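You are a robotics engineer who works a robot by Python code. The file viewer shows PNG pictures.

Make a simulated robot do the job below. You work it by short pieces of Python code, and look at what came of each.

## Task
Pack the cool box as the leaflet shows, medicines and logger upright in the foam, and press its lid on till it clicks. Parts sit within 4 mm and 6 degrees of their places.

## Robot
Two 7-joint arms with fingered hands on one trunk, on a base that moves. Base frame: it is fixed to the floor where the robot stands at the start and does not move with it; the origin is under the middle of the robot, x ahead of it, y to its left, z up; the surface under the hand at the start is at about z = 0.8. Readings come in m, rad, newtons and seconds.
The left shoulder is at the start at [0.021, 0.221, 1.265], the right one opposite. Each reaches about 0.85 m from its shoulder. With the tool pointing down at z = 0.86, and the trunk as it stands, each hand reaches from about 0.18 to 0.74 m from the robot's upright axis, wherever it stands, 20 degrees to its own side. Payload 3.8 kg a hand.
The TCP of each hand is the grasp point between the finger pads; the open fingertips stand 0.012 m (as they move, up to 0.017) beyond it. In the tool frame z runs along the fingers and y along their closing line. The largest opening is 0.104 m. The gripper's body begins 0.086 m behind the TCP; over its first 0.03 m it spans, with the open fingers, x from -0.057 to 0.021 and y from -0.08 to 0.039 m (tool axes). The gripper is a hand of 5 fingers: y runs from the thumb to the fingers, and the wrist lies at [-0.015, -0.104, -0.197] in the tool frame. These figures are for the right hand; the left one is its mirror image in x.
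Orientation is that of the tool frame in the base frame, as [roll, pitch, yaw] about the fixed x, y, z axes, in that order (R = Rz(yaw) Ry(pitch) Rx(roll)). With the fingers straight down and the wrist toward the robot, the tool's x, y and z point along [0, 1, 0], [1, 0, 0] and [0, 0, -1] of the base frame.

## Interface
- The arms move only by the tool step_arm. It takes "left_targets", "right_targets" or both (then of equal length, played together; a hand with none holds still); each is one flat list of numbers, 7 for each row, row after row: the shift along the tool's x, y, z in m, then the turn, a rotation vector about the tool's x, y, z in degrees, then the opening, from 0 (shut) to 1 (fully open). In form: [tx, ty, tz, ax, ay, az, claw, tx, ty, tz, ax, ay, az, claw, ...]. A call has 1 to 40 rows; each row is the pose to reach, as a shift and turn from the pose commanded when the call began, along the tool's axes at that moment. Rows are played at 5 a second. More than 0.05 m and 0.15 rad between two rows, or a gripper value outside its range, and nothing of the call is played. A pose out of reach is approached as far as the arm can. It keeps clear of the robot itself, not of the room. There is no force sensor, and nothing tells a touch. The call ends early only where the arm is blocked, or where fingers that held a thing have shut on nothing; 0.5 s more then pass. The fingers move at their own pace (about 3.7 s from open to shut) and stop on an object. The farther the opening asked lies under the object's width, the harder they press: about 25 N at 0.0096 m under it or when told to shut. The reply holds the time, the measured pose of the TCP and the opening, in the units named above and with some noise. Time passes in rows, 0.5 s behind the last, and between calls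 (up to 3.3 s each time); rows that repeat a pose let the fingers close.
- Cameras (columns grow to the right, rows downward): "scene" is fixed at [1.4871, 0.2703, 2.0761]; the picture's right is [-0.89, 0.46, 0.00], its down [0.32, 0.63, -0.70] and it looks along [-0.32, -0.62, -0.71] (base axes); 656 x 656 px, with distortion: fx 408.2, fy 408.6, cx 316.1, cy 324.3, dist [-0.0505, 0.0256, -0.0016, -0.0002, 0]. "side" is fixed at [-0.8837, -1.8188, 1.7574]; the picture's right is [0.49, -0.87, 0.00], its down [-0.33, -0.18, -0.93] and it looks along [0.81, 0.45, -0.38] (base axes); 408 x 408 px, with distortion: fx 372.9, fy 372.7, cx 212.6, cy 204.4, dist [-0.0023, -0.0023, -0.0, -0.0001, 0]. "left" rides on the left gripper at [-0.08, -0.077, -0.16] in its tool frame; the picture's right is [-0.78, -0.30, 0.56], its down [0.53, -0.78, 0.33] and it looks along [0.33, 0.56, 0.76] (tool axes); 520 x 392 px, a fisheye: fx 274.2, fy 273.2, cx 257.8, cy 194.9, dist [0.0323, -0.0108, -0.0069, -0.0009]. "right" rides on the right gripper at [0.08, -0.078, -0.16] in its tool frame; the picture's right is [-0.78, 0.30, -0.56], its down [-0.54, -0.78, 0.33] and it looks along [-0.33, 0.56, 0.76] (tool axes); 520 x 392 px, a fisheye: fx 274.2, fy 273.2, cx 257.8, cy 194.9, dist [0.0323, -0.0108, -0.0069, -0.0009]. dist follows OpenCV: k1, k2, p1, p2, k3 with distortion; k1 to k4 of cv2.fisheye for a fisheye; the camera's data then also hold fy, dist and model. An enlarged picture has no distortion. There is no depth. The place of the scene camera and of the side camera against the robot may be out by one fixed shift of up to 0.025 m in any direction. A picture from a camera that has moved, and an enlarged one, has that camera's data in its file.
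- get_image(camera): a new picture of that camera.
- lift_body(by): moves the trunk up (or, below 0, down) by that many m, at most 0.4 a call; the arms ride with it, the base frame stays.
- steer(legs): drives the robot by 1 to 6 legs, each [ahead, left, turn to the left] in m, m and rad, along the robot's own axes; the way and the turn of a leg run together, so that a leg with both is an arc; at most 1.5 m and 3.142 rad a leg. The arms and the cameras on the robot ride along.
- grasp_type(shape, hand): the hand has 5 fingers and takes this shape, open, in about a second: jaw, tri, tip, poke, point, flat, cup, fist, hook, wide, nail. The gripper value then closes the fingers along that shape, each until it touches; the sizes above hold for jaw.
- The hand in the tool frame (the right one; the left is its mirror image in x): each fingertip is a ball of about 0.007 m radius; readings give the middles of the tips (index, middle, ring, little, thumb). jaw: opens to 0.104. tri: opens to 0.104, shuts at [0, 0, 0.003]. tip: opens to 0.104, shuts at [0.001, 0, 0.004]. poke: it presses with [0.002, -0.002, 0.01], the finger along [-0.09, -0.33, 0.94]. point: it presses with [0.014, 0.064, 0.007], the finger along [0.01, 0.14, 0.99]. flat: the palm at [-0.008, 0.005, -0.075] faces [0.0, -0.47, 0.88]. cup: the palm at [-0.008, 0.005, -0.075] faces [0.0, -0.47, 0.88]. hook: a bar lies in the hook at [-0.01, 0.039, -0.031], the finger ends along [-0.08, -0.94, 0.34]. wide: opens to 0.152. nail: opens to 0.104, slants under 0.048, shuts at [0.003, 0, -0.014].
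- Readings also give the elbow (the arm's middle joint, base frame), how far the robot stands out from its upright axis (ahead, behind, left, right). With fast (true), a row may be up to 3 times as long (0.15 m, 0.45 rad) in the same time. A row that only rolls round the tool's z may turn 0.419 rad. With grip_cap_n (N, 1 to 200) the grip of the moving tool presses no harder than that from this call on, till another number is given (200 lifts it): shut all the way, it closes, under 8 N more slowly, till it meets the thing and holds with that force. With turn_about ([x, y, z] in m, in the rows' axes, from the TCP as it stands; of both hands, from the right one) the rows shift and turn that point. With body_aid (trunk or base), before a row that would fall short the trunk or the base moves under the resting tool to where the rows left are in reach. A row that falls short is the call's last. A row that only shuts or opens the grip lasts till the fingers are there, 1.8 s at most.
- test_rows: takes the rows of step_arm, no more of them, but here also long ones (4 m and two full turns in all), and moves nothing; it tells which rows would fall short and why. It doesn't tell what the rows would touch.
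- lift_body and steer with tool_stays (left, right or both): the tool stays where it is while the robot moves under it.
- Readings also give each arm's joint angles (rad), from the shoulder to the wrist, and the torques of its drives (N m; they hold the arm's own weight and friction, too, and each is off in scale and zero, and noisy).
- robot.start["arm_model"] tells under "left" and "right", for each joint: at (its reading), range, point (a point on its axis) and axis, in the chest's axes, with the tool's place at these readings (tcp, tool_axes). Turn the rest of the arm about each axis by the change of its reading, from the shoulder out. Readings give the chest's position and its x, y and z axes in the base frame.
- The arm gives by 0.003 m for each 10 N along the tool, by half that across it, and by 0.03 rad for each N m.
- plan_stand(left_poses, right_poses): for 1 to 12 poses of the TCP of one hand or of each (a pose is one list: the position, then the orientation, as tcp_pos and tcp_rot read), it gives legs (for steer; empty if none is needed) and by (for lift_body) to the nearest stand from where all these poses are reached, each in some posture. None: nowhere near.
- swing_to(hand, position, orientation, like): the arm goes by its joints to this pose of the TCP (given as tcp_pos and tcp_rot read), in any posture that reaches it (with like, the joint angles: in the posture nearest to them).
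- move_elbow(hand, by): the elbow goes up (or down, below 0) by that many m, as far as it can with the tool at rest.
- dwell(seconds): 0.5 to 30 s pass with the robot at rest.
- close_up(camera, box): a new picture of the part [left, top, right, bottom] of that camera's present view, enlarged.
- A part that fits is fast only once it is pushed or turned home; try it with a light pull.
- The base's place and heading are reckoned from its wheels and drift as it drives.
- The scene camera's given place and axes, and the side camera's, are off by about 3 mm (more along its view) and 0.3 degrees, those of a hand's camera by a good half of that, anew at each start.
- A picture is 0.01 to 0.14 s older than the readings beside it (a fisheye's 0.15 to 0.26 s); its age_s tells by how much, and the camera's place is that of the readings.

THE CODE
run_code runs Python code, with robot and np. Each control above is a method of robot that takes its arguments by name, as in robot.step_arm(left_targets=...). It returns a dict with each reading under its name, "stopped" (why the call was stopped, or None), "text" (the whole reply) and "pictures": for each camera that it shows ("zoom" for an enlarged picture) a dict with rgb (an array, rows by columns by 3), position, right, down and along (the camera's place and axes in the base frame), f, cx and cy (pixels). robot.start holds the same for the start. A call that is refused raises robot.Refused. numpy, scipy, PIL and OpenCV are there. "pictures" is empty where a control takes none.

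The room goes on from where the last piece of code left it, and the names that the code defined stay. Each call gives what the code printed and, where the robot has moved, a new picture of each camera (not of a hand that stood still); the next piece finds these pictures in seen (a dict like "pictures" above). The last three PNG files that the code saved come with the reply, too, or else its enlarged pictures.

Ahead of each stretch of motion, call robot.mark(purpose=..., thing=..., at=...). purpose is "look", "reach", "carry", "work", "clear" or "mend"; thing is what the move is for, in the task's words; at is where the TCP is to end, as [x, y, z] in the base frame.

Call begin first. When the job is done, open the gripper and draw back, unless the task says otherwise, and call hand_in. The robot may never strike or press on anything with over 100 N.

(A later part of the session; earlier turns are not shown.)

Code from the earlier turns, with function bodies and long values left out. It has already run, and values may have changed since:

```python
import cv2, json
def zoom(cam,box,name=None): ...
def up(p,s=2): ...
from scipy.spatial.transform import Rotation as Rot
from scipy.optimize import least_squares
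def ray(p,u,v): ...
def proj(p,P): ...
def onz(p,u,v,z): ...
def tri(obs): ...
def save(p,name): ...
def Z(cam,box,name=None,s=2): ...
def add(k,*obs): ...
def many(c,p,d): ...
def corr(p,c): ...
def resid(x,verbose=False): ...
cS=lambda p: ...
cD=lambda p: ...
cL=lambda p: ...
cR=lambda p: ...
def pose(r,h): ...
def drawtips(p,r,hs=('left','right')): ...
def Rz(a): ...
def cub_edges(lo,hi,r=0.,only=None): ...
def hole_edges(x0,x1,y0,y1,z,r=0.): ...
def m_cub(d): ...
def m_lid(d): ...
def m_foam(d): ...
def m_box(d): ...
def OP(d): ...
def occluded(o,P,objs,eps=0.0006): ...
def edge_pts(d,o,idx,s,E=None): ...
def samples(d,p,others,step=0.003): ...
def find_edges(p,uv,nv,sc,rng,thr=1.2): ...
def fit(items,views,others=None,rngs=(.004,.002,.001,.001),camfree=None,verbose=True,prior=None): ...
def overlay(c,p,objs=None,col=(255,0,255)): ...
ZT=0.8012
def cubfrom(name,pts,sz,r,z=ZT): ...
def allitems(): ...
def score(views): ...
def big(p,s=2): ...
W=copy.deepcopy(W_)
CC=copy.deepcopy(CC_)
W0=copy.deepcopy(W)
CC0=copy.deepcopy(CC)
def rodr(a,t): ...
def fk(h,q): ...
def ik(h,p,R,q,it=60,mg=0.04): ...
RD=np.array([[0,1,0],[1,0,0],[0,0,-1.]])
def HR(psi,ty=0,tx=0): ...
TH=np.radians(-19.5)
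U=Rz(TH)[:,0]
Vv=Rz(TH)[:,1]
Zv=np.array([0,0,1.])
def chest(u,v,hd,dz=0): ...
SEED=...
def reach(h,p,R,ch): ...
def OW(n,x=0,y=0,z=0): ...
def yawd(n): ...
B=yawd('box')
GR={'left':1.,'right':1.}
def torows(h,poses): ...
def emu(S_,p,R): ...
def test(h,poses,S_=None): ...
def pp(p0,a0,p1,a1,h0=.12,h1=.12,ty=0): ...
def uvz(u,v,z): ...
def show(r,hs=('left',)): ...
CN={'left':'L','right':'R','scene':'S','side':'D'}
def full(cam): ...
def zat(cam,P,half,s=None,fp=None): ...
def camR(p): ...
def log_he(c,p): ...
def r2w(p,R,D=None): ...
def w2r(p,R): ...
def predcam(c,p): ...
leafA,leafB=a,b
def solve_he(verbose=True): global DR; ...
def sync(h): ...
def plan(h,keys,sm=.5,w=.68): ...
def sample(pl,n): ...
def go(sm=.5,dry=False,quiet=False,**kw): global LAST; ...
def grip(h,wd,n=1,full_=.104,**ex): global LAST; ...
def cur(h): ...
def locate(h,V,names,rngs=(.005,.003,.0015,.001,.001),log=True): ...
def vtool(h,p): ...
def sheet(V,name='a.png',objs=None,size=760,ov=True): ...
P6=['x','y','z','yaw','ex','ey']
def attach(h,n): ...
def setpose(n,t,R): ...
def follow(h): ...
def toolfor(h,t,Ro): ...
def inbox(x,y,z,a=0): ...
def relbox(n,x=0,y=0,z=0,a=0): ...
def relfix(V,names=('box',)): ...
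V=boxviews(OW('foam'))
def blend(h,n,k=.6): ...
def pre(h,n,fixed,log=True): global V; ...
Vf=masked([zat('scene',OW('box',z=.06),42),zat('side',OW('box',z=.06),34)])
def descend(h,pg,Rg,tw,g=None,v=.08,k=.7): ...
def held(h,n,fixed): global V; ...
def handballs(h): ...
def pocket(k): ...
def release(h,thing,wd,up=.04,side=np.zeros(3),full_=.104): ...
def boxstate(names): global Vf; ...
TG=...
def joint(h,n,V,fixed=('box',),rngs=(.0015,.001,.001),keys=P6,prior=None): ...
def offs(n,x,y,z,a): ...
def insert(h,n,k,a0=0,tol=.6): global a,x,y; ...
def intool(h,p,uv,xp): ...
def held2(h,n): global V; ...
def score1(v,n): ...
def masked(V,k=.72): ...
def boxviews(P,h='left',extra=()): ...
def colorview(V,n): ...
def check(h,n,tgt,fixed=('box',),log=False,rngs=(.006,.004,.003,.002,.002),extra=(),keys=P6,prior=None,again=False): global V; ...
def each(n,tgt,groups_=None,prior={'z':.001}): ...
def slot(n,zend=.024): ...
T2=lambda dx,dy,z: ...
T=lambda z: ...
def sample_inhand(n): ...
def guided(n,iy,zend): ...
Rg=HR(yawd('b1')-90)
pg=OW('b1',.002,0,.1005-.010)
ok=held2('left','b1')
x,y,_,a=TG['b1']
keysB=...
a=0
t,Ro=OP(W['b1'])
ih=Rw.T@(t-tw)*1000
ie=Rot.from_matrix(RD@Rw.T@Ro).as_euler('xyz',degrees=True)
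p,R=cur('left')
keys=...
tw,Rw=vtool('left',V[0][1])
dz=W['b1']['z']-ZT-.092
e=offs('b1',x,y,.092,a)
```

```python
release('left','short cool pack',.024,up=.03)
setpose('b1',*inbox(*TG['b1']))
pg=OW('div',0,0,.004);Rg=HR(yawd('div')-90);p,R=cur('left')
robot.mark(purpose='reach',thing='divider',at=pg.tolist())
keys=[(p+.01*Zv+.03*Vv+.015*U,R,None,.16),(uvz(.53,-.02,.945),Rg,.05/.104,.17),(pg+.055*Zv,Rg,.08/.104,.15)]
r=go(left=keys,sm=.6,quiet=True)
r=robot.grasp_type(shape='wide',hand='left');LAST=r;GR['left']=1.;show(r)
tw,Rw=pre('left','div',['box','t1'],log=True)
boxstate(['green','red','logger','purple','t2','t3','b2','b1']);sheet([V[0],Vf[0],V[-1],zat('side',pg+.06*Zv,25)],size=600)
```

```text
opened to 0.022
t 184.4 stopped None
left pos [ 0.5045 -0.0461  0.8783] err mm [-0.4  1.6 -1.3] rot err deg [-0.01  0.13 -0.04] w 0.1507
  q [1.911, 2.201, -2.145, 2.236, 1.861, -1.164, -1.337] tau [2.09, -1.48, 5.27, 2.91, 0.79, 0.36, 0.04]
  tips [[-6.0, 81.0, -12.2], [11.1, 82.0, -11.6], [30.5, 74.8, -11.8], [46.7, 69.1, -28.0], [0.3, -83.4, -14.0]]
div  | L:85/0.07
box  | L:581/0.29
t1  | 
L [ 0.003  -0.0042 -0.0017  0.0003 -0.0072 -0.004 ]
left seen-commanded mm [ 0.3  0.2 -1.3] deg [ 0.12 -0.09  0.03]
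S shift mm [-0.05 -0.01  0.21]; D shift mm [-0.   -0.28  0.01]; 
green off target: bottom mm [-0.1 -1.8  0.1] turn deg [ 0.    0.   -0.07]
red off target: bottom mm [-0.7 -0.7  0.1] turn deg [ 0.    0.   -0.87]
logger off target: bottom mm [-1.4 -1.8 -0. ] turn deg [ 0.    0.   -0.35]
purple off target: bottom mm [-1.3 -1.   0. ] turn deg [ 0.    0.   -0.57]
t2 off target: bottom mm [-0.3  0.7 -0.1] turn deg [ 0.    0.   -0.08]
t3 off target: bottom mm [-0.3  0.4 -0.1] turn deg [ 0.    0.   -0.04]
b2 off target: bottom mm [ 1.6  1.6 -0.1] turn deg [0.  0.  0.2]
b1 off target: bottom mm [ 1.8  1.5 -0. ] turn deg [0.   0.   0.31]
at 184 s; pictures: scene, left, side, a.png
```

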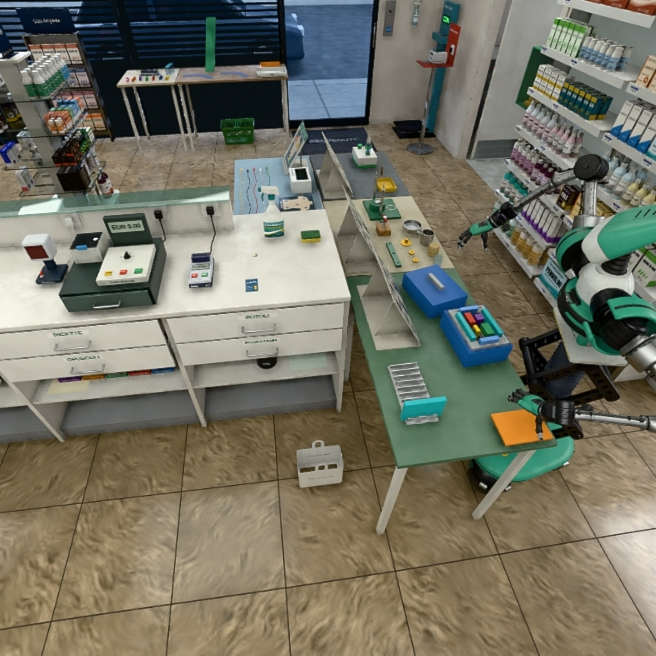

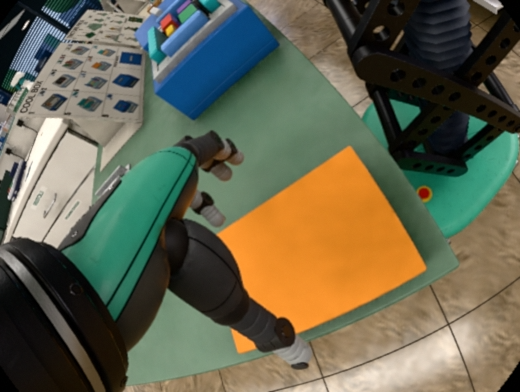

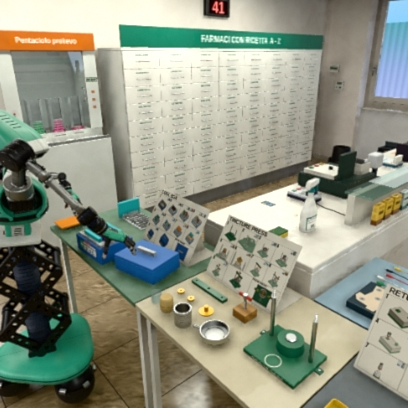

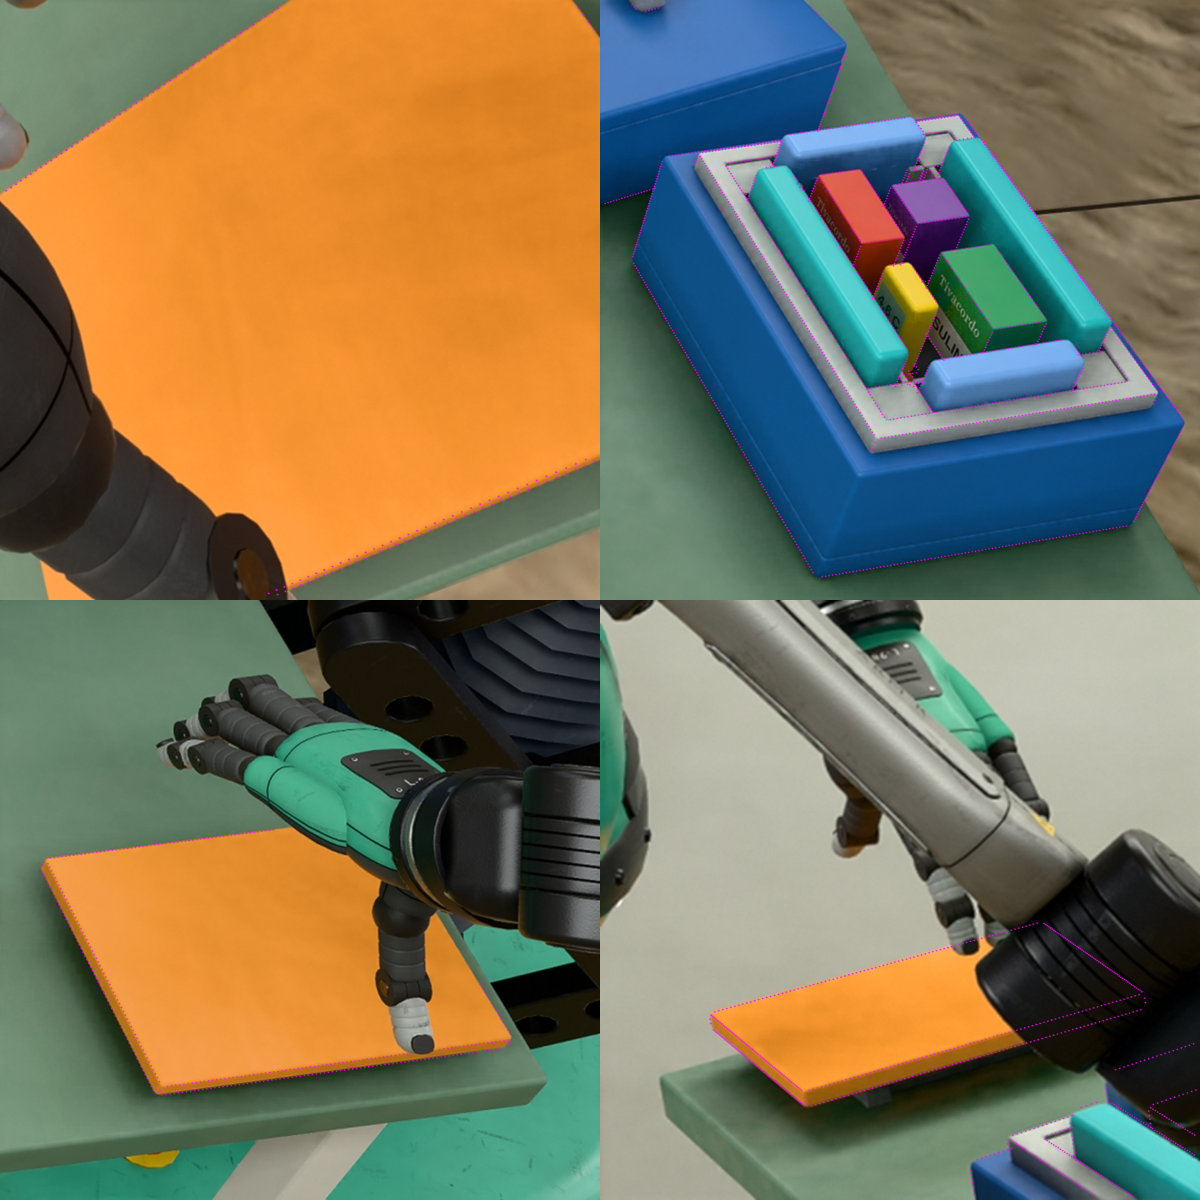

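```python
for n in('b1','b2'): W[n]['sz']=.0987;setpose(n,*inbox(*TG[n]))
pg=OW('div',-.003,0,.0045-.003)
r=descend('left',pg,Rg,tw,.138/.152,k=.7,v=.07);show(r)
tw,Rw=pre('left','div',['box'],log=False)
def tipsin(h,n,tw,Rw):
    t,R=OP(W[n]);print('tips in',n,[(R.T@(tw+Rw@np.array(q)-t)*1000).round(1).tolist() for q in LAST[h+'_fingertips']])
tipsin('left','div',tw,Rw);tipsin('left','div',*r2w(*pose(LAST,'left')))
sheet([zat('scene',pg+.06*Vv,16),zat('side',pg-.06*Vv,14)],size=500)
```

```text
t 186.3 stopped None
left pos [ 0.5016 -0.0474  0.8217] err mm [-0.2 -0.5 -1.4] rot err deg [-0.02  0.13  0.08] w 0.1428
  q [1.84, 2.086, -2.295, 2.14, 1.874, -0.953, -1.443] tau [3.56, 0.47, 4.6, 2.53, 0.57, 0.14, 0.07]
  tips [[-5.8, 76.6, -8.9], [11.2, 76.5, -9.4], [26.5, 77.6, -11.1], [44.5, 72.3, -32.9], [0.5, -77.3, -8.6]]
div  | L:21/0.67
box  | L:295/0.18
L [ 0.0041 -0.0037 -0.001   0.005  -0.006  -0.0044]
left seen-commanded mm [ 1.2 -0.1 -0.2] deg [ 0.3  -0.1   0.24]
tips in div [[-7.5, -76.6, 10.7], [9.5, -76.4, 11.2], [24.9, -77.4, 12.9], [42.8, -72.2, 34.7], [-1.8, 77.4, 11.3]]
tips in div [[-8.9, -77.3, 10.1], [8.1, -77.2, 10.5], [23.4, -78.3, 12.2], [41.4, -72.9, 34.0], [-2.8, 76.6, 9.6]]
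at 186 s; pictures: scene, left, side, a.png
```

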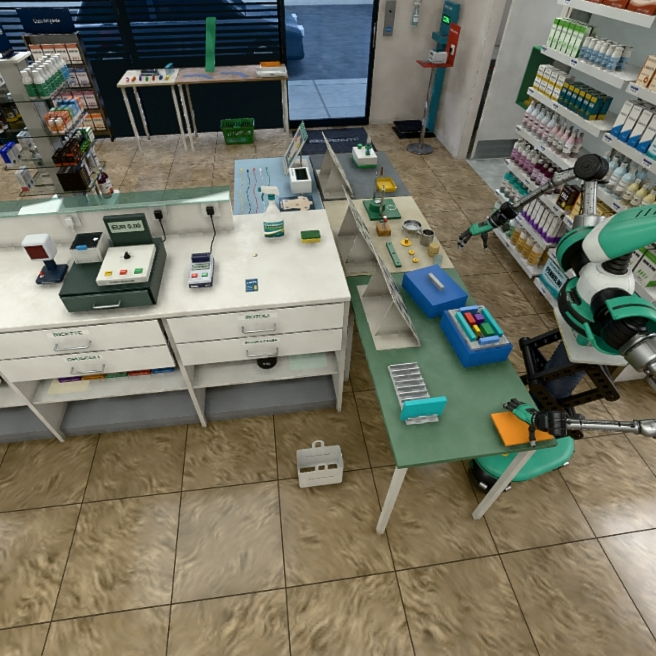

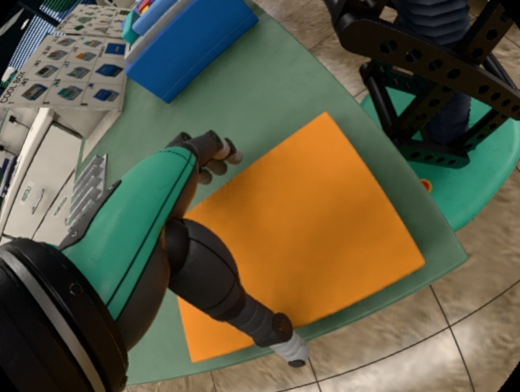

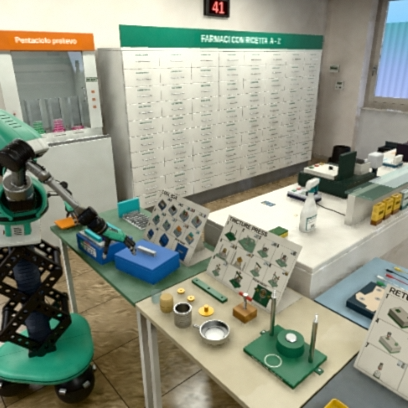

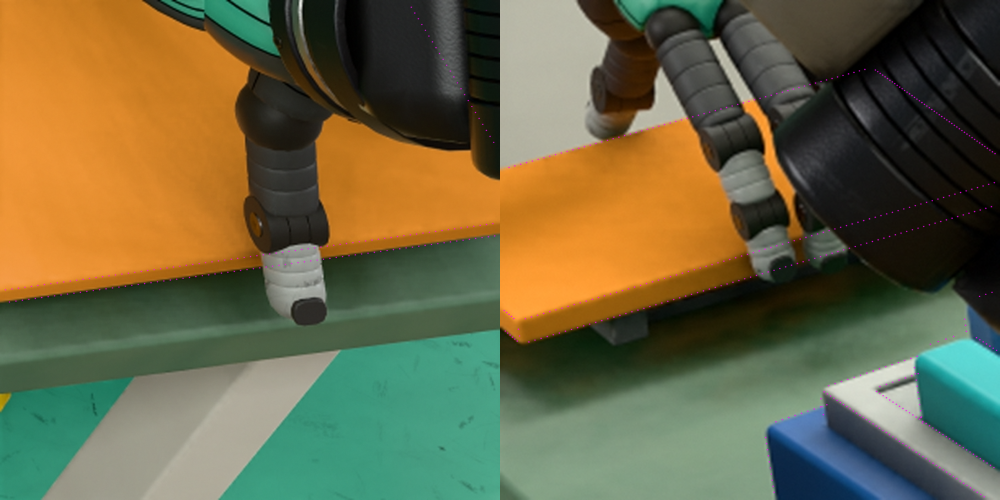

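```python
p,R=cur('left')
r=go(left=[(p-.001*Zv+.001*U,R,.130/.152,.01)],sm=.1,quiet=True,grip_cap_n=4)
r=grip('left',.116,2,full_=.152,grip_cap_n=4)
def divviews(h='left',n='div'):
    global V
    f=full(h);c=CN[h];predcam(c,f);P=OW(n,z=W[n]['sz']/2)
    bx=[[225,90,385,250],[300,190,460,350],[160,250,320,391],[110,0,270,130]]
    if h=='right': bx=[[519-b[2],b[1],519-b[0],b[3]] for b in bx]
    V=masked([(c,Z(h,b)) for b in bx]+[zat('scene',P,42),zat('side',P,26)])
def inhand(h,n):
    tw,Rw=vtool(h,[v for v in V if v[0]==CN[h]][0][1]);t,Ro=OP(W[n]);print('in hand',(Rw.T@(t-tw)*1000).round(1),Rot.from_matrix(RD@Rw.T@Ro).as_euler('xyz',degrees=True).round(1));tipsin(h,n,tw,Rw)
for k in 'SD': CC[k]=CC0[k].copy()
divviews();fit([(W['div'],P6)],colorview(V[4:],'div'),rngs=(.008,.005,.003,.002));joint('left','div',V);inhand('left','div')
if np.linalg.norm(OW('div')-OP(W0['div'])[0])<.005:
    attach('left','div');p,R=cur('left')
    robot.mark(purpose='carry',thing='divider',at=OW('box',0,0,.122).tolist())
    r=go(left=[(p+.012*Zv,R,None,.03)],sm=.3)
    follow('left');divviews();fit([(W['div'],P6)],colorview(V[4:],'div'),rngs=(.008,.005,.003,.002));joint('left','div',V);inhand('left','div')
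sheet([V[4],V[5]],size=550,objs=[W['div']])
```

```text
t 189.1 stopped None
left pos [ 0.5048 -0.0491  0.8227] err mm [ 2.  -1.8  0.6] rot err deg [-0.13  0.16  0.08] w 0.1238
  q [1.815, 2.072, -2.279, 2.136, 1.89, -0.939, -1.45] tau [2.6, -0.63, 4.85, 1.93, 0.51, 0.12, 0.16]
  tips [[-6.7, 67.7, -2.6], [11.1, 68.2, -1.3], [28.1, 67.0, -3.5], [42.9, 60.8, -21.5], [-1.0, -68.2, -4.6]]
div x=505.6(0.2) y=-52.7(0.1) z=821.2(0.1) yaw=-18.6(0.1) ex=0.7(0.1) ey=-0.1(0.1) | S:106/0.07 D:99/0.14
div x=505.9(0.1) y=-52.5(0.1) z=821.4(0.1) yaw=-18.5(0.1) ex=0.4(0.1) ey=-0.1(0.1) | L:54/0.02 L:70/0.09 L:14/0.21 S:188/0.17 D:160/0.11
box  | L:362/0.22 D:166/0.14
L [ 0.0026 -0.0043 -0.0007  0.0013 -0.0068 -0.0048]
in hand [0.1 0.2 0.6] [ 0.3  0.  90.4]
tips in div [[-7.3, -67.4, 3.6], [10.5, -68.0, 2.3], [27.5, -67.0, 4.5], [42.3, -60.8, 22.5], [-0.6, 68.5, 4.8]]
t 190.2 stopped None
left pos [ 0.5039 -0.0468  0.833 ] err mm [ 1.1  0.4 -1.1] rot err deg [-0.02  0.13 -0.03] w 0.1238
  q [1.803, 2.093, -2.236, 2.161, 1.89, -0.969, -1.431] tau [2.71, -0.35, 4.77, 2.43, 0.69, 0.18, 0.17]
  tips [[-6.7, 67.7, -2.6], [11.1, 68.2, -1.3], [27.7, 68.2, -3.0], [42.9, 60.8, -21.5], [-0.3, -67.5, -3.5]]
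  elbow [[0.3256, 0.2429, 1.1696]] chest z 1.2062
div x=506.0(0.2) y=-52.6(0.1) z=832.6(0.1) yaw=-18.8(0.1) ex=0.7(0.1) ey=-0.6(0.1) | S:104/0.08 D:96/0.16
div x=506.0(0.1) y=-52.5(0.1) z=832.7(0.1) yaw=-18.8(0.1) ex=0.4(0.1) ey=-0.4(0.1) | L:52/0.02 L:70/0.08 L:14/0.16 S:183/0.24 D:158/0.14
box  | L:417/0.19 D:159/0.15
L [ 0.0029 -0.0038 -0.0004  0.0036 -0.0045 -0.006 ]
in hand [0.6 0.3 0.8] [ 0.3 -0.4 90.2]
tips in div [[-7.5, -67.4, 3.7], [10.3, -67.9, 2.3], [26.9, -68.0, 3.9], [42.3, -60.6, 22.3], [-0.6, 67.8, 4.0]]
at 190 s; pictures: scene, left, side, a.png
```

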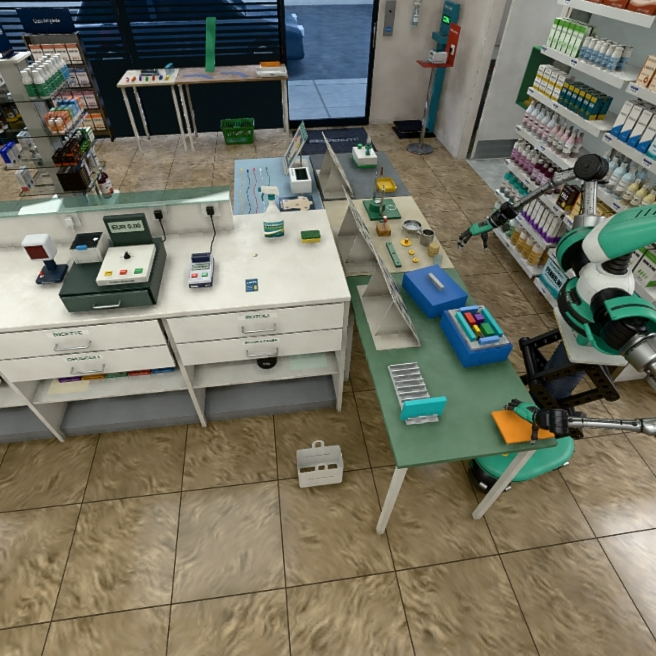

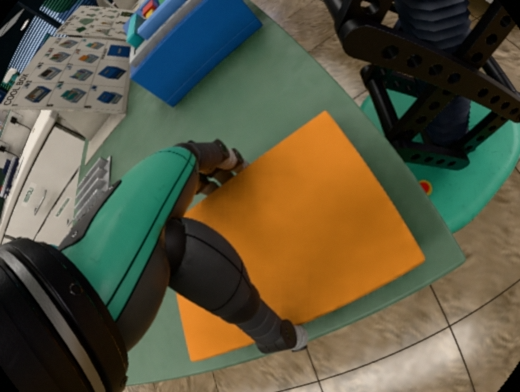

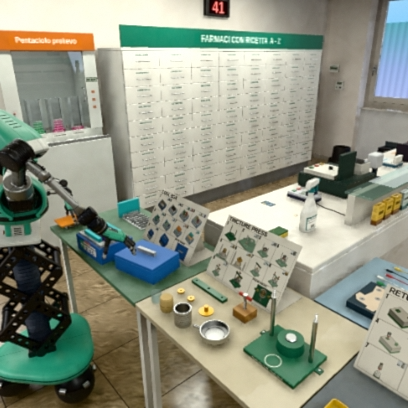

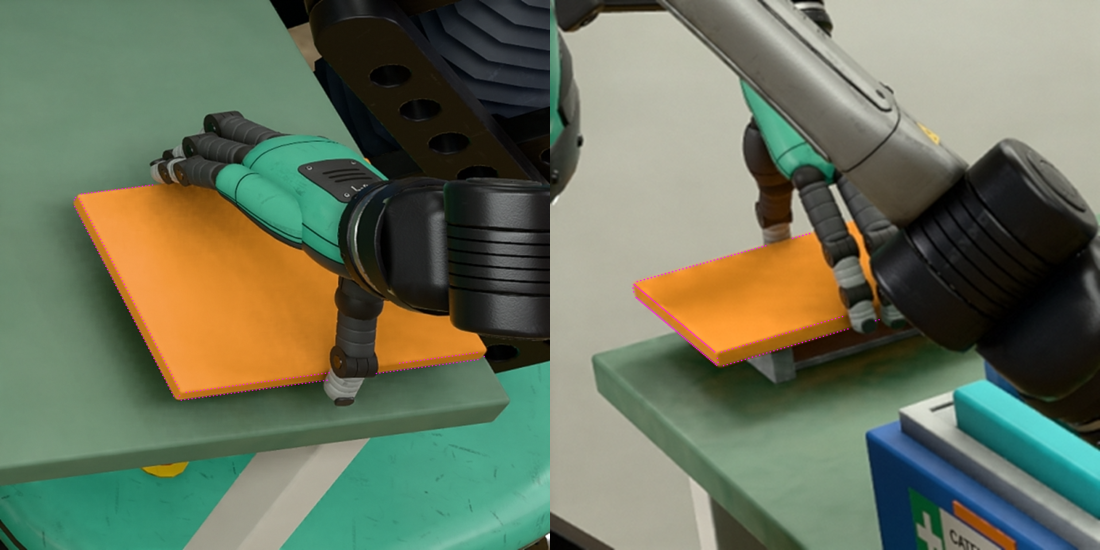

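```python
attach('left','div');TG['div']=(0,0,.12,-90);x,y,_,a=TG['div'];p,R=cur('left')
keys=[(p+.03*Zv+.005*U,R,None,.08),(uvz(.55,.02,.952),HR(-132),None,.14),(uvz(.54,-.18,.96),HR(-172),None,.15),(*T(.152),None,.13),(*T(.133),None,.05)]
r=go(left=keys,sm=.7)
check('left','div',(x,y,.133,a),log=True);inhand('left','div');sheet([V[1],V[4]],size=550,objs=[W['div']])
```

```text
t 195.4 stopped None
left pos [ 0.3727 -0.4516  0.9373] err mm [ 1.9 -1.   1.5] rot err deg [-0.46  0.08  0.  ] w 0.1228
  q [1.702, 0.253, -1.831, 1.459, 2.313, -1.384, -1.726] tau [17.4, 1.36, 6.53, -1.01, 0.72, 0.08, 0.05]
  tips [[-6.7, 67.7, -2.6], [10.6, 68.5, -1.3], [28.0, 67.7, -3.0], [42.9, 60.8, -21.5], [0.0, -69.4, -4.0]]
  elbow [[0.5229, -0.1784, 1.2101]] chest z 1.2066
S shift mm [-0.11  0.1   0.16]; D shift mm [ 0.12 -0.3   0.05]; 
div x=371.4(0.1) y=-454.8(0.1) z=936.1(0.1) yaw=-105.5(0.1) ex=-1.3(0.1) ey=0.4(0.1) | L:37/0.10 L:46/0.05 L:49/0.09 L:27/0.12 S:215/0.21 D:56/0.11 S:115/0.23
box  | L:13/0.11 L:165/0.17 L:182/0.11 L:86/0.05 S:568/0.11 D:272/0.13 S:21/0.11
L [ 0.0005 -0.0036 -0.0014  0.0013  0.0037 -0.0061]
left seen-commanded mm [ 1.6 -0.8  0.8] deg [-0.13  0.19 -0.  ] in hand [0.6 0.  0.7] [ 0.7 -1.5 90.2]
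div off target: bottom mm [2.8 0.9 1.9] turn deg [-1.39  0.01  0.04]
in hand [0.6 0.  0.7] [ 0.7 -1.5 90.2]
tips in div [[-7.5, -67.6, 4.3], [9.8, -68.5, 2.5], [27.2, -67.7, 3.8], [42.6, -60.7, 21.8], [-0.3, 69.5, 3.9]]
at 195 s; pictures: scene, left, side, a.png
```

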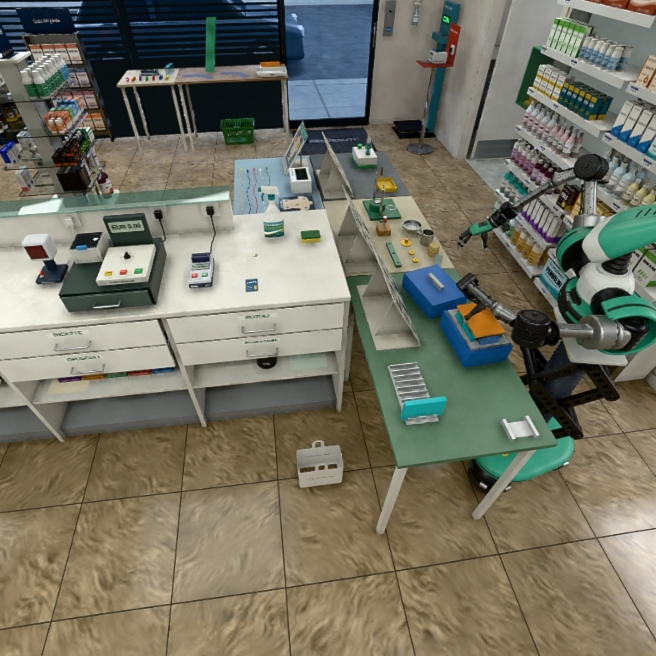

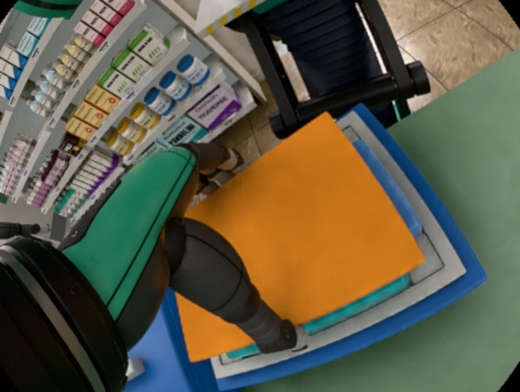

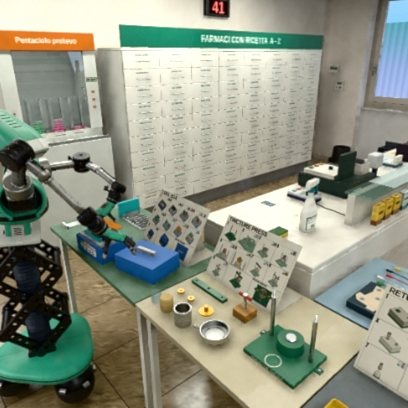

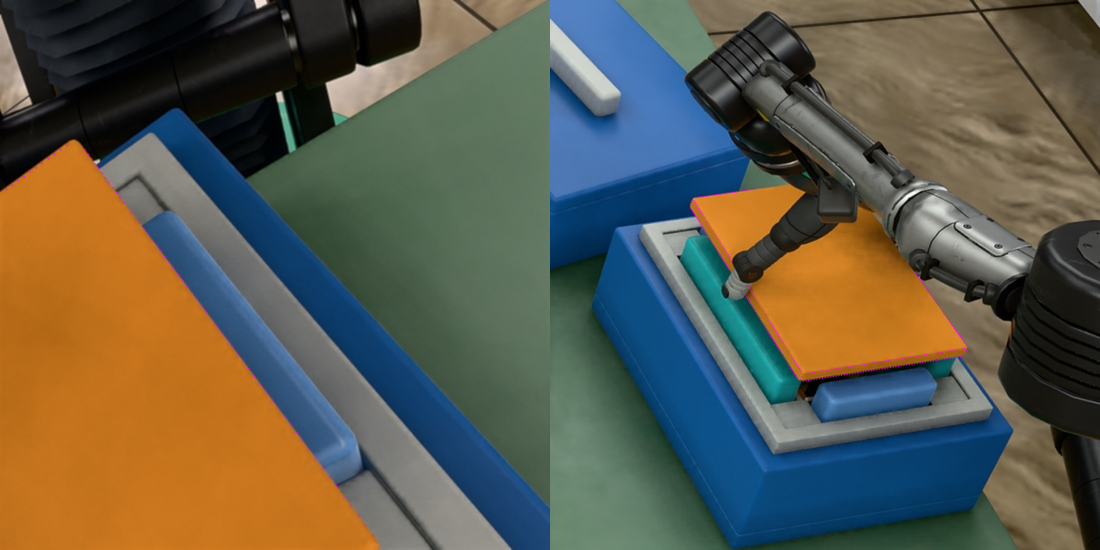

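```python
blend('left','div',.85)
r=go(left=[(*T(.1245),None,.02)],sm=.3)
check('left','div',(x,y,.1245,a));e=offs('div',x,y,.1245,a);print(e)
if e.max()<1.8:
    release('left','divider',.136,up=.045,full_=.152)
    setpose('div',*inbox(*TG['div']))
    V=boxviews(OW('div'));locate('left',V,['box'],log=False);relfix(V);fit([(W['div'],P6)],colorview(V,'div'),rngs=(.006,.004,.002),verbose=False);joint('left','div',V);relbox('div',*TG['div'])
sheet([V[1],V[4]],size=500,objs=[W['div']])
```

```text
t 196.6 stopped None
left pos [ 0.37   -0.4489  0.9249] err mm [ 1.7  1.8 -0.8] rot err deg [0.18 0.15 0.03] w 0.1228
  q [1.695, 0.227, -1.857, 1.433, 2.32, -1.384, -1.728] tau [17.22, 1.54, 6.6, -0.79, 0.67, -0.16, 0.18]
  tips [[-6.7, 67.7, -2.6], [10.6, 68.5, -1.3], [28.0, 67.7, -3.0], [42.9, 60.8, -21.5], [0.0, -69.4, -4.0]]
  elbow [[0.5221, -0.1868, 1.2073]] chest z 1.2065
S shift mm [0.12 0.02 0.13]; D shift mm [-0.05 -0.25 -0.08]; 
div x=368.6(0.1) y=-453.7(0.1) z=924.5(0.1) yaw=-105.6(0.1) ex=0.4(0.1) ey=0.1(0.1) | L:35/0.14 L:46/0.03 L:49/0.07 L:25/0.12 S:218/0.20 D:21/0.06 S:131/0.25
box  | L:10/0.42 L:163/0.13 L:173/0.12 L:101/0.13 S:558/0.14 D:290/0.14 S:32/0.03
L [ 0.0004 -0.0021 -0.0017 -0.0136  0.0079 -0.0073]
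left seen-commanded mm [1.3 0.1 0.7] deg [-0.49  0.53 -0.04] in hand [0.5 0.1 2.2] [ 0.7 -0.5 90.2]
div off target: bottom mm [-0.2  1.1 -1.2] turn deg [ 0.31  0.21 -0.04]
[0.3047 1.1119]
opened to 0.1367
box  | L:83/0.06 L:141/0.19 L:202/0.19 L:70/0.05
L [-0.0009 -0.004  -0.0017 -0.0032  0.0027 -0.0062]
left seen-commanded mm [ 1.3 -0.7  0.1] deg [ 0.04  0.21 -0.03]
S shift mm [0.13 0.02 0.15]; D shift mm [-0.06 -0.24 -0.05]; 
div x=368.4(0.1) y=-453.8(0.1) z=921.2(0.1) yaw=-105.5(0.1) ex=-0.2(0.1) ey=0.2(0.1) | L:20/0.04 L:38/0.04 L:72/0.08 L:37/0.15 S:270/0.20 D:11/0.14 S:191/0.21
box  | L:84/0.04 L:143/0.16 L:199/0.11 L:78/0.11 S:555/0.12 D:289/0.12 S:38/0.04
L [ 0.0007 -0.0043 -0.0026 -0.0017  0.0088 -0.0058]
div off target: bottom mm [-0.4  0.9 -0. ] turn deg [-0.22  0.17  0.02]
at 199 s; pictures: scene, left, side, a.png
```

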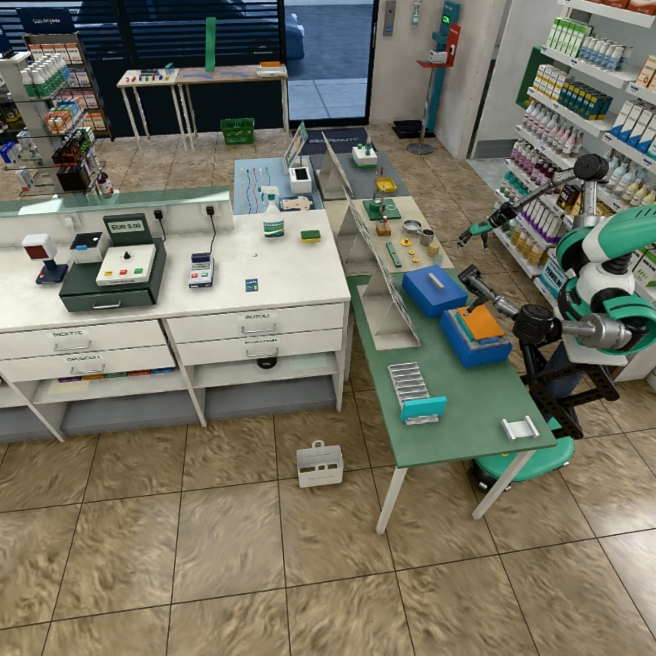

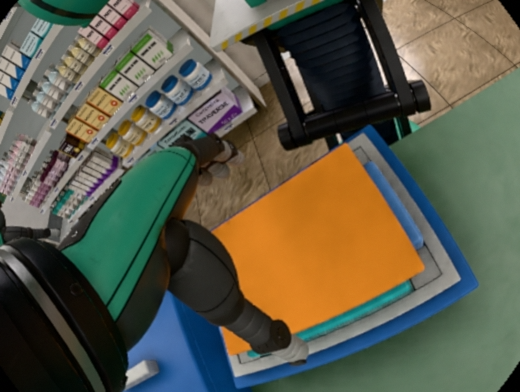

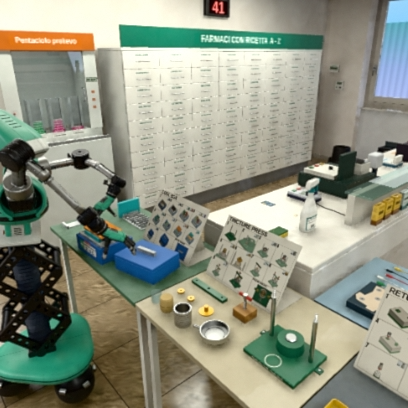

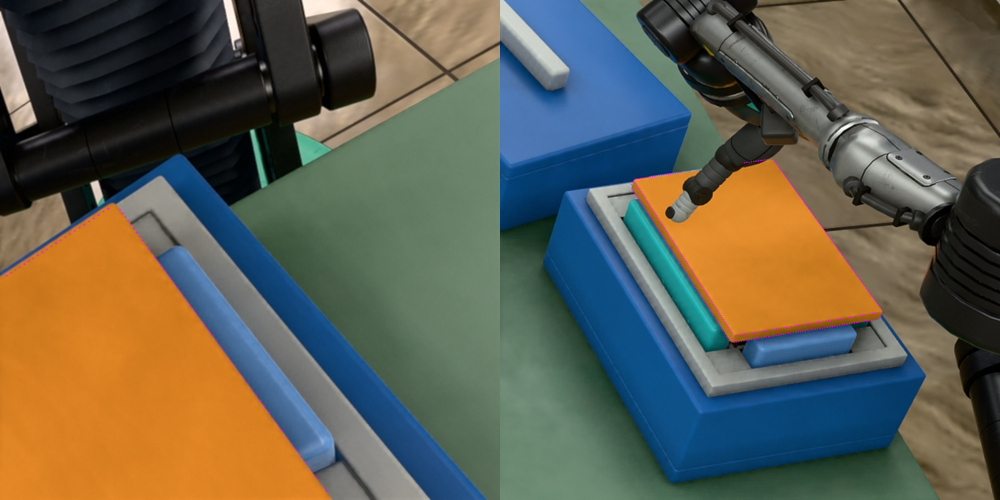

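```python
def packpose(c,phi):
    ex=Rz(TH+np.radians(phi))[:,0];Ro=np.stack([ex,Zv,np.cross(ex,Zv)],1);return c-Ro@np.array([0,0,.05]),Ro
def leftgrasp(t,Ro,dx,dz,tau):
    zt=np.array([np.sin(np.radians(tau)),0,-np.cos(np.radians(tau))]);yt=np.array([0,-1.,0]);return t+Ro@np.array([-dx,0,.05+dz]),Ro@np.stack([np.cross(yt,zt),yt,zt],1)
chn=(np.array(LAST['chest position']),np.array(LAST['chest axes']).T)
t1,R1=OP(W['t1']);p,R=cur('left');pr,Rr=cur('right')
for name,gp in(('B',(.006,.018,45)),('A',(.022,.003,68))):
  for c,phi in((uvz(.70,-.12,.905),-80),(uvz(.70,-.12,.905),-60)):
    pg,Rg=leftgrasp(t1,R1,*gp);th_,Rh=packpose(c,phi);ph,Rhh=leftgrasp(th_,Rh,*gp);RR=HR(-19.5+phi+90)
    L=[(uvz(.62,-.15,1.0),HR(-140,10),1),(pg-.07*Rg[:,2],Rg,.3),(pg,Rg,.3),(pg+.05*Zv,Rg,.13),(ph,Rhh,.13),(ph,Rhh,.13),(ph,Rhh,.13)]
    Rw_=[(pr,Rr,1)]*4+[(uvz(.55,-.45,1.04),HR(-25),1),(c+.07*Zv,RR,1),(c,RR,1)]
    f=lambda K:[(*w2r(a_,b_),g) for a_,b_,g in K]
    t=robot.test_rows(left_targets=torows('left',f(L)),right_targets=torows('right',f(Rw_)))['text']
    print(name,phi,[l for l in t.split('\n') if 'fingertips' not in l])
    q=np.array(LAST['left_joint angles'])
    for P_,R_,g in L[:5]:
        q,e=ik('left',chn[1].T@(P_-chn[0]),chn[1].T@R_,q);el=chn[0]+chn[1]@fk('left',q)[2][3]
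        if name=='B' and phi==-80: print(q.round(2),round(e,4),np.round([el@U,el@Vv,el[2]],2))
save(cv2.resize(leafB['rgb'][130:450,570:890],(960,960),interpolation=cv2.INTER_CUBIC),'a.png')
```

```text
B -80 ['right hand would fall short: row 5, 6, 7 (row 5: joint 2, 7 at its end (1 is at the shoulder); short by 0.219 m and 0.14 rad; the last pose is in reach with the trunk moved by -0.25 m; with body_aid the robot looks for a place from which the rows are in reach)']
[ 1.75  1.08 -1.7   1.92  2.1  -1.04 -1.18] 0.0001 [0.49 0.23 1.22]
[ 1.45  1.48 -1.74  1.9   1.64 -0.26 -1.27] 0.0 [0.4  0.31 1.19]
[ 1.18  1.29 -1.52  1.61  1.99 -0.25 -1.68] 0.0001 [0.44 0.28 1.15]
[ 1.25  1.35 -1.47  1.7   1.83 -0.34 -1.49] 0.0001 [0.43 0.29 1.17]
[ 1.08  1.25 -1.65  2.25  0.02 -0.75 -1.75] 0.0 [0.44 0.28 1.14]
B -60 ['right hand would fall short: row 5, 6, 7 (row 5: joint 2, 7 at its end (1 is at the shoulder); short by 0.22 m and 0.157 rad; the last pose is in reach with the trunk moved by -0.25 m; with body_aid the robot looks for a place from which the rows are in reach)']
A -80 ['right hand would fall short: row 5, 6, 7 (row 5: joint 2, 7 at its end (1 is at the shoulder); short by 0.219 m and 0.14 rad; the last pose is in reach with the trunk moved by -0.25 m; with body_aid the robot looks for a place from which the rows are in reach)']
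A -60 ['right hand would fall short: row 5, 6, 7 (row 5: joint 2, 7 at its end (1 is at the shoulder); short by 0.22 m and 0.157 rad; the last pose is in reach with the trunk moved by -0.25 m; with body_aid the robot looks for a place from which the rows are in reach)']
at 199 s; pictures: scene, side, a.png
```

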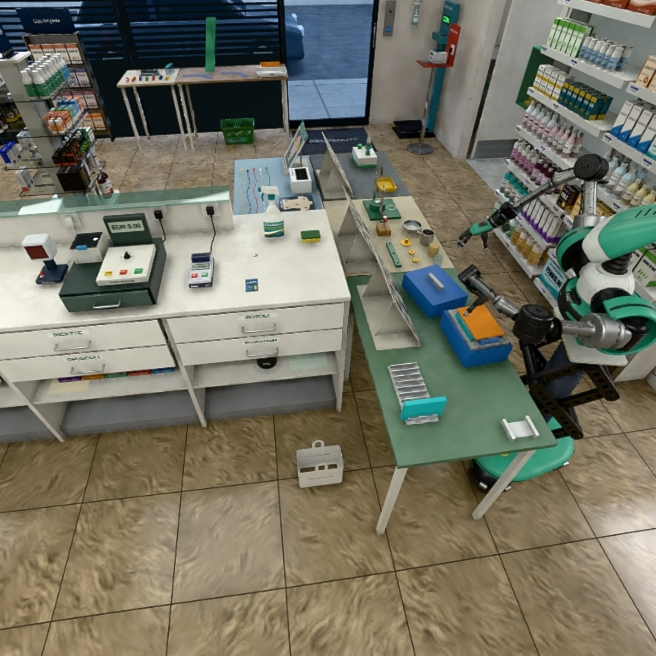

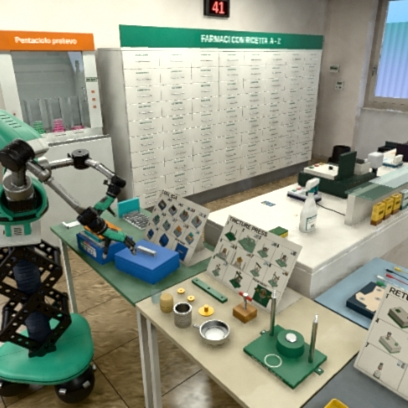

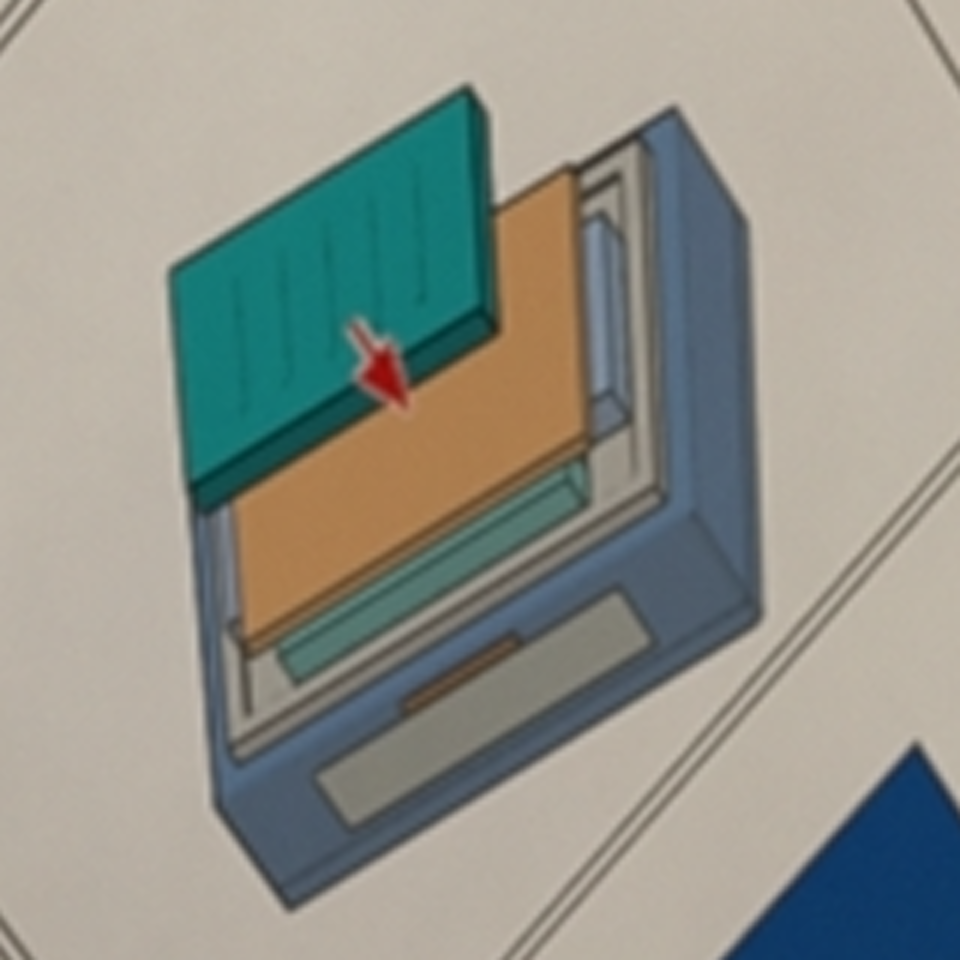

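```python
P3=np.array([(95,-125,87),(95,-125,0),(-95,-125,0),(-95,-125,87),(-95,125,0),(-95,125,87),(62,-88,129),(-62,-88,129),(-62,88,129)],float)/100
P2=np.array([(676,106),(746,217),(763,616),(690,508),(290,911),(215,803),(570,163),(585,432),(243,645)],float)/100
Q3=np.array([(50,-75,149),(-50,-75,149),(-50,75,149),(50,75,149)])/100;Q2=np.array([(469,84),(482,307),(189,490),(168,270)])/100
def rr(v):
    M=np.r_[v[:11],1].reshape(3,4);X=np.vstack([P3,Q3+[0,v[11],v[12]]]);h=np.c_[X,np.ones(len(X))]@M.T;return (h[:,:2]/h[:,2:]-np.vstack([P2,Q2])).ravel()
A0=np.linalg.lstsq(np.c_[P3,np.ones(9)],P2,rcond=None)[0].T;s=least_squares(rr,np.r_[A0.ravel(),0,0,0,0,.6]);print('leaflet pack offset y, lift mm',s.x[11:]*100,np.abs(s.fun).max()*100)
c=uvz(.70,-.12,.905)
for nm,P_,R_ in(('pass',c,HR(-10)),('pass20',c,HR(10)),('box',OW('box',z=.14),HR(B)),('lid',OW('lid',z=.09),HR(-5.3)),('lidp',OW('box',z=.18),HR(B)),('lidhi',OW('box',z=.26),HR(B))):
    out=[]
    for s_ in SEED['right']:
        q,e=ik('right',chn[1].T@(P_-chn[0]),chn[1].T@R_,s_,it=100)
        if e<.001:
            el=chn[0]+chn[1]@fk('right',q)[2][3];out.append((tuple(q.round(1)),tuple(np.round([el@U,el@Vv,el[2]],2))))
    print(nm);[print('  ',np.array(a_),np.array(b_)) for a_,b_ in sorted(set(out))[:4]]
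pg,Rg=leftgrasp(t1,R1,.006,.018,45)
for via in ([(uvz(.62,-.6,1.03),HR(-20))],[(uvz(.62,-.55,1.03),HR(15))],[(uvz(.58,-.55,1.03),HR(30)),(uvz(.66,-.3,1.0),HR(30))]):
    Rw_=[(pr,Rr,1)]+[(a_,b_,1) for a_,b_ in via]+[(c+.07*Zv,HR(0),1),(c,HR(0),1),(c+.07*Zv,HR(0),1),(OW('box',z=.14),HR(B),1)]
    t=robot.test_rows(left_targets=torows('left',f([(pg,Rg,.3)]*len(Rw_))),right_targets=torows('right',f(Rw_)))['text'];print([l for l in t.split('\n') if 'fingertips' not in l])
save(np.zeros((8,8,3),np.uint8),'a.png')
```

```text
leaflet pack offset y, lift mm [-0.5671 69.5489] 3.3712224786993428
pass
   [ 0.7 -0.3 -0.8  1.3  0.  -1.4  0.4] [ 0.34 -0.32  1.  ]
   [ 0.9 -0.2 -0.9  1.3  0.2 -1.4  0.6] [ 0.36 -0.36  1.02]
   [ 1.3 -0.  -1.4  1.3  0.7 -1.2  0.9] [ 0.4  -0.42  1.1 ]
pass20
   [ 0.8 -0.2 -0.8  1.3  0.3 -1.3  0.1] [ 0.35 -0.35  1.01]
   [ 0.9 -0.1 -1.   1.3  0.5 -1.2  0.2] [ 0.37 -0.38  1.03]
   [ 1.3  0.  -1.4  1.3  0.9 -1.   0.5] [ 0.4  -0.43  1.1 ]
   [ 1.8 -0.1 -2.1  1.3 -1.7  0.6 -2.4] [ 0.42 -0.41  1.24]
box
   [-0.9  2.5  0.8  2.4 -2.3  0.9 -1.4] [ 0.3  -0.58  1.32]
   [-0.9  2.5  0.8  2.4  0.8 -0.9  1.7] [ 0.3  -0.59  1.32]
   [-0.9  2.5  0.8  2.4  0.8 -0.9  1.7] [ 0.3  -0.58  1.32]
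   [ 0.3  0.4 -0.6  2.4  0.2 -1.7  0.5] [ 0.19 -0.49  0.94]
lid
   [-1.   2.   0.6  1.7  1.9 -0.4 -0.3] [ 0.19 -0.66  1.25]
   [-0.8  2.5  0.   1.7 -2.6 -0.2 -1.7] [ 0.26 -0.6   1.33]
   [-0.8  2.5  0.   1.7  0.5  0.2  1.5] [ 0.26 -0.6   1.33]
   [ 0.4  0.7 -0.1  1.7 -2.1  1.3  2.8] [ 0.17 -0.58  1.  ]
lidp
   [-0.8  2.5  0.8  2.4  1.  -0.9  1.6] [ 0.28 -0.58  1.35]
   [-0.7  2.5  0.8  2.4 -2.2  0.9 -1.5] [ 0.27 -0.57  1.36]
   [-0.7  2.5  0.8  2.4  1.  -0.9  1.7] [ 0.27 -0.58  1.36]
   [ 0.5  0.4 -0.6  2.4  0.4 -1.9  0.6] [ 0.22 -0.5   0.96]
lidhi
   [-0.5  2.5  0.9  2.4  1.4 -0.8  1.4] [ 0.22 -0.57  1.4 ]
   [-0.4  2.5  0.8  2.4 -1.7  0.8 -1.7] [ 0.22 -0.57  1.41]
   [ 1.   0.6 -0.8  2.4  0.8 -1.9  0.9] [ 0.29 -0.57  1.06]
   [ 1.1  0.7 -0.9  2.4  0.9 -1.8  1. ] [ 0.29 -0.59  1.09]
['right hand would fall short: row 3, 4, 5, 6 (row 3: joint 2, 7 at its end (1 is at the shoulder); short by 0.468 m and 0.332 rad; another posture of the arm reaches the last pose; with body_aid the robot looks for a place from which the rows are in reach)']
['right hand would fall short: row 3, 4, 5, 6 (row 3: joint 2, 7 at its end (1 is at the shoulder); short by 0.288 m and 0.175 rad; another posture of the arm reaches the last pose; with body_aid the robot looks for a place from which the rows are in reach)']
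['right hand would fall short: row 3, 4, 5, 6, 7 (row 3: joint 1, 2 at its end (1 is at the shoulder); short by 0.017 m and 0.0 rad; another posture of the arm reaches the last pose; with body_aid the robot looks for a place from which the rows are in reach)']
at 199 s; pictures: scene, side, a.png
```

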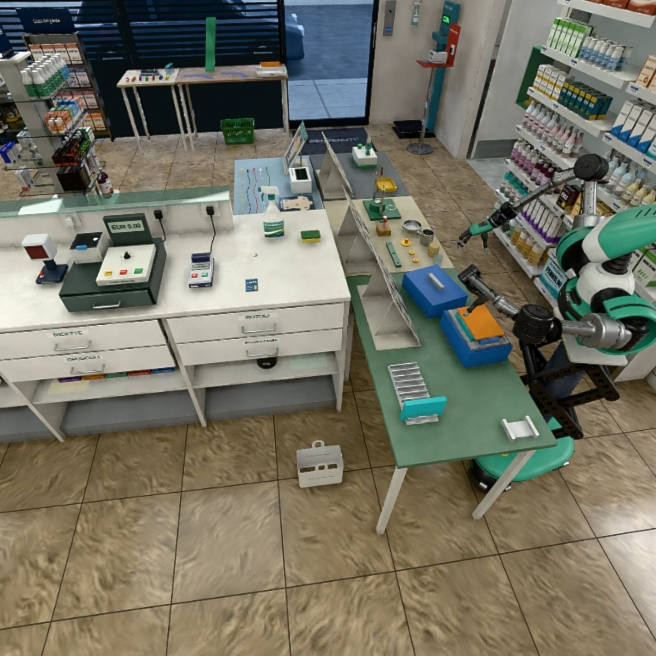

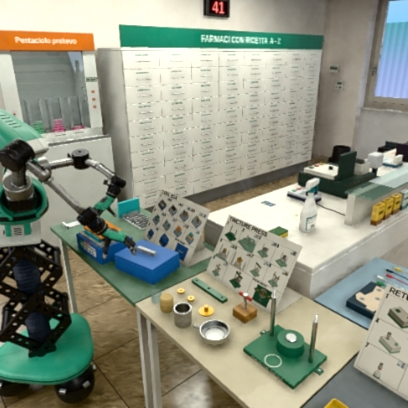

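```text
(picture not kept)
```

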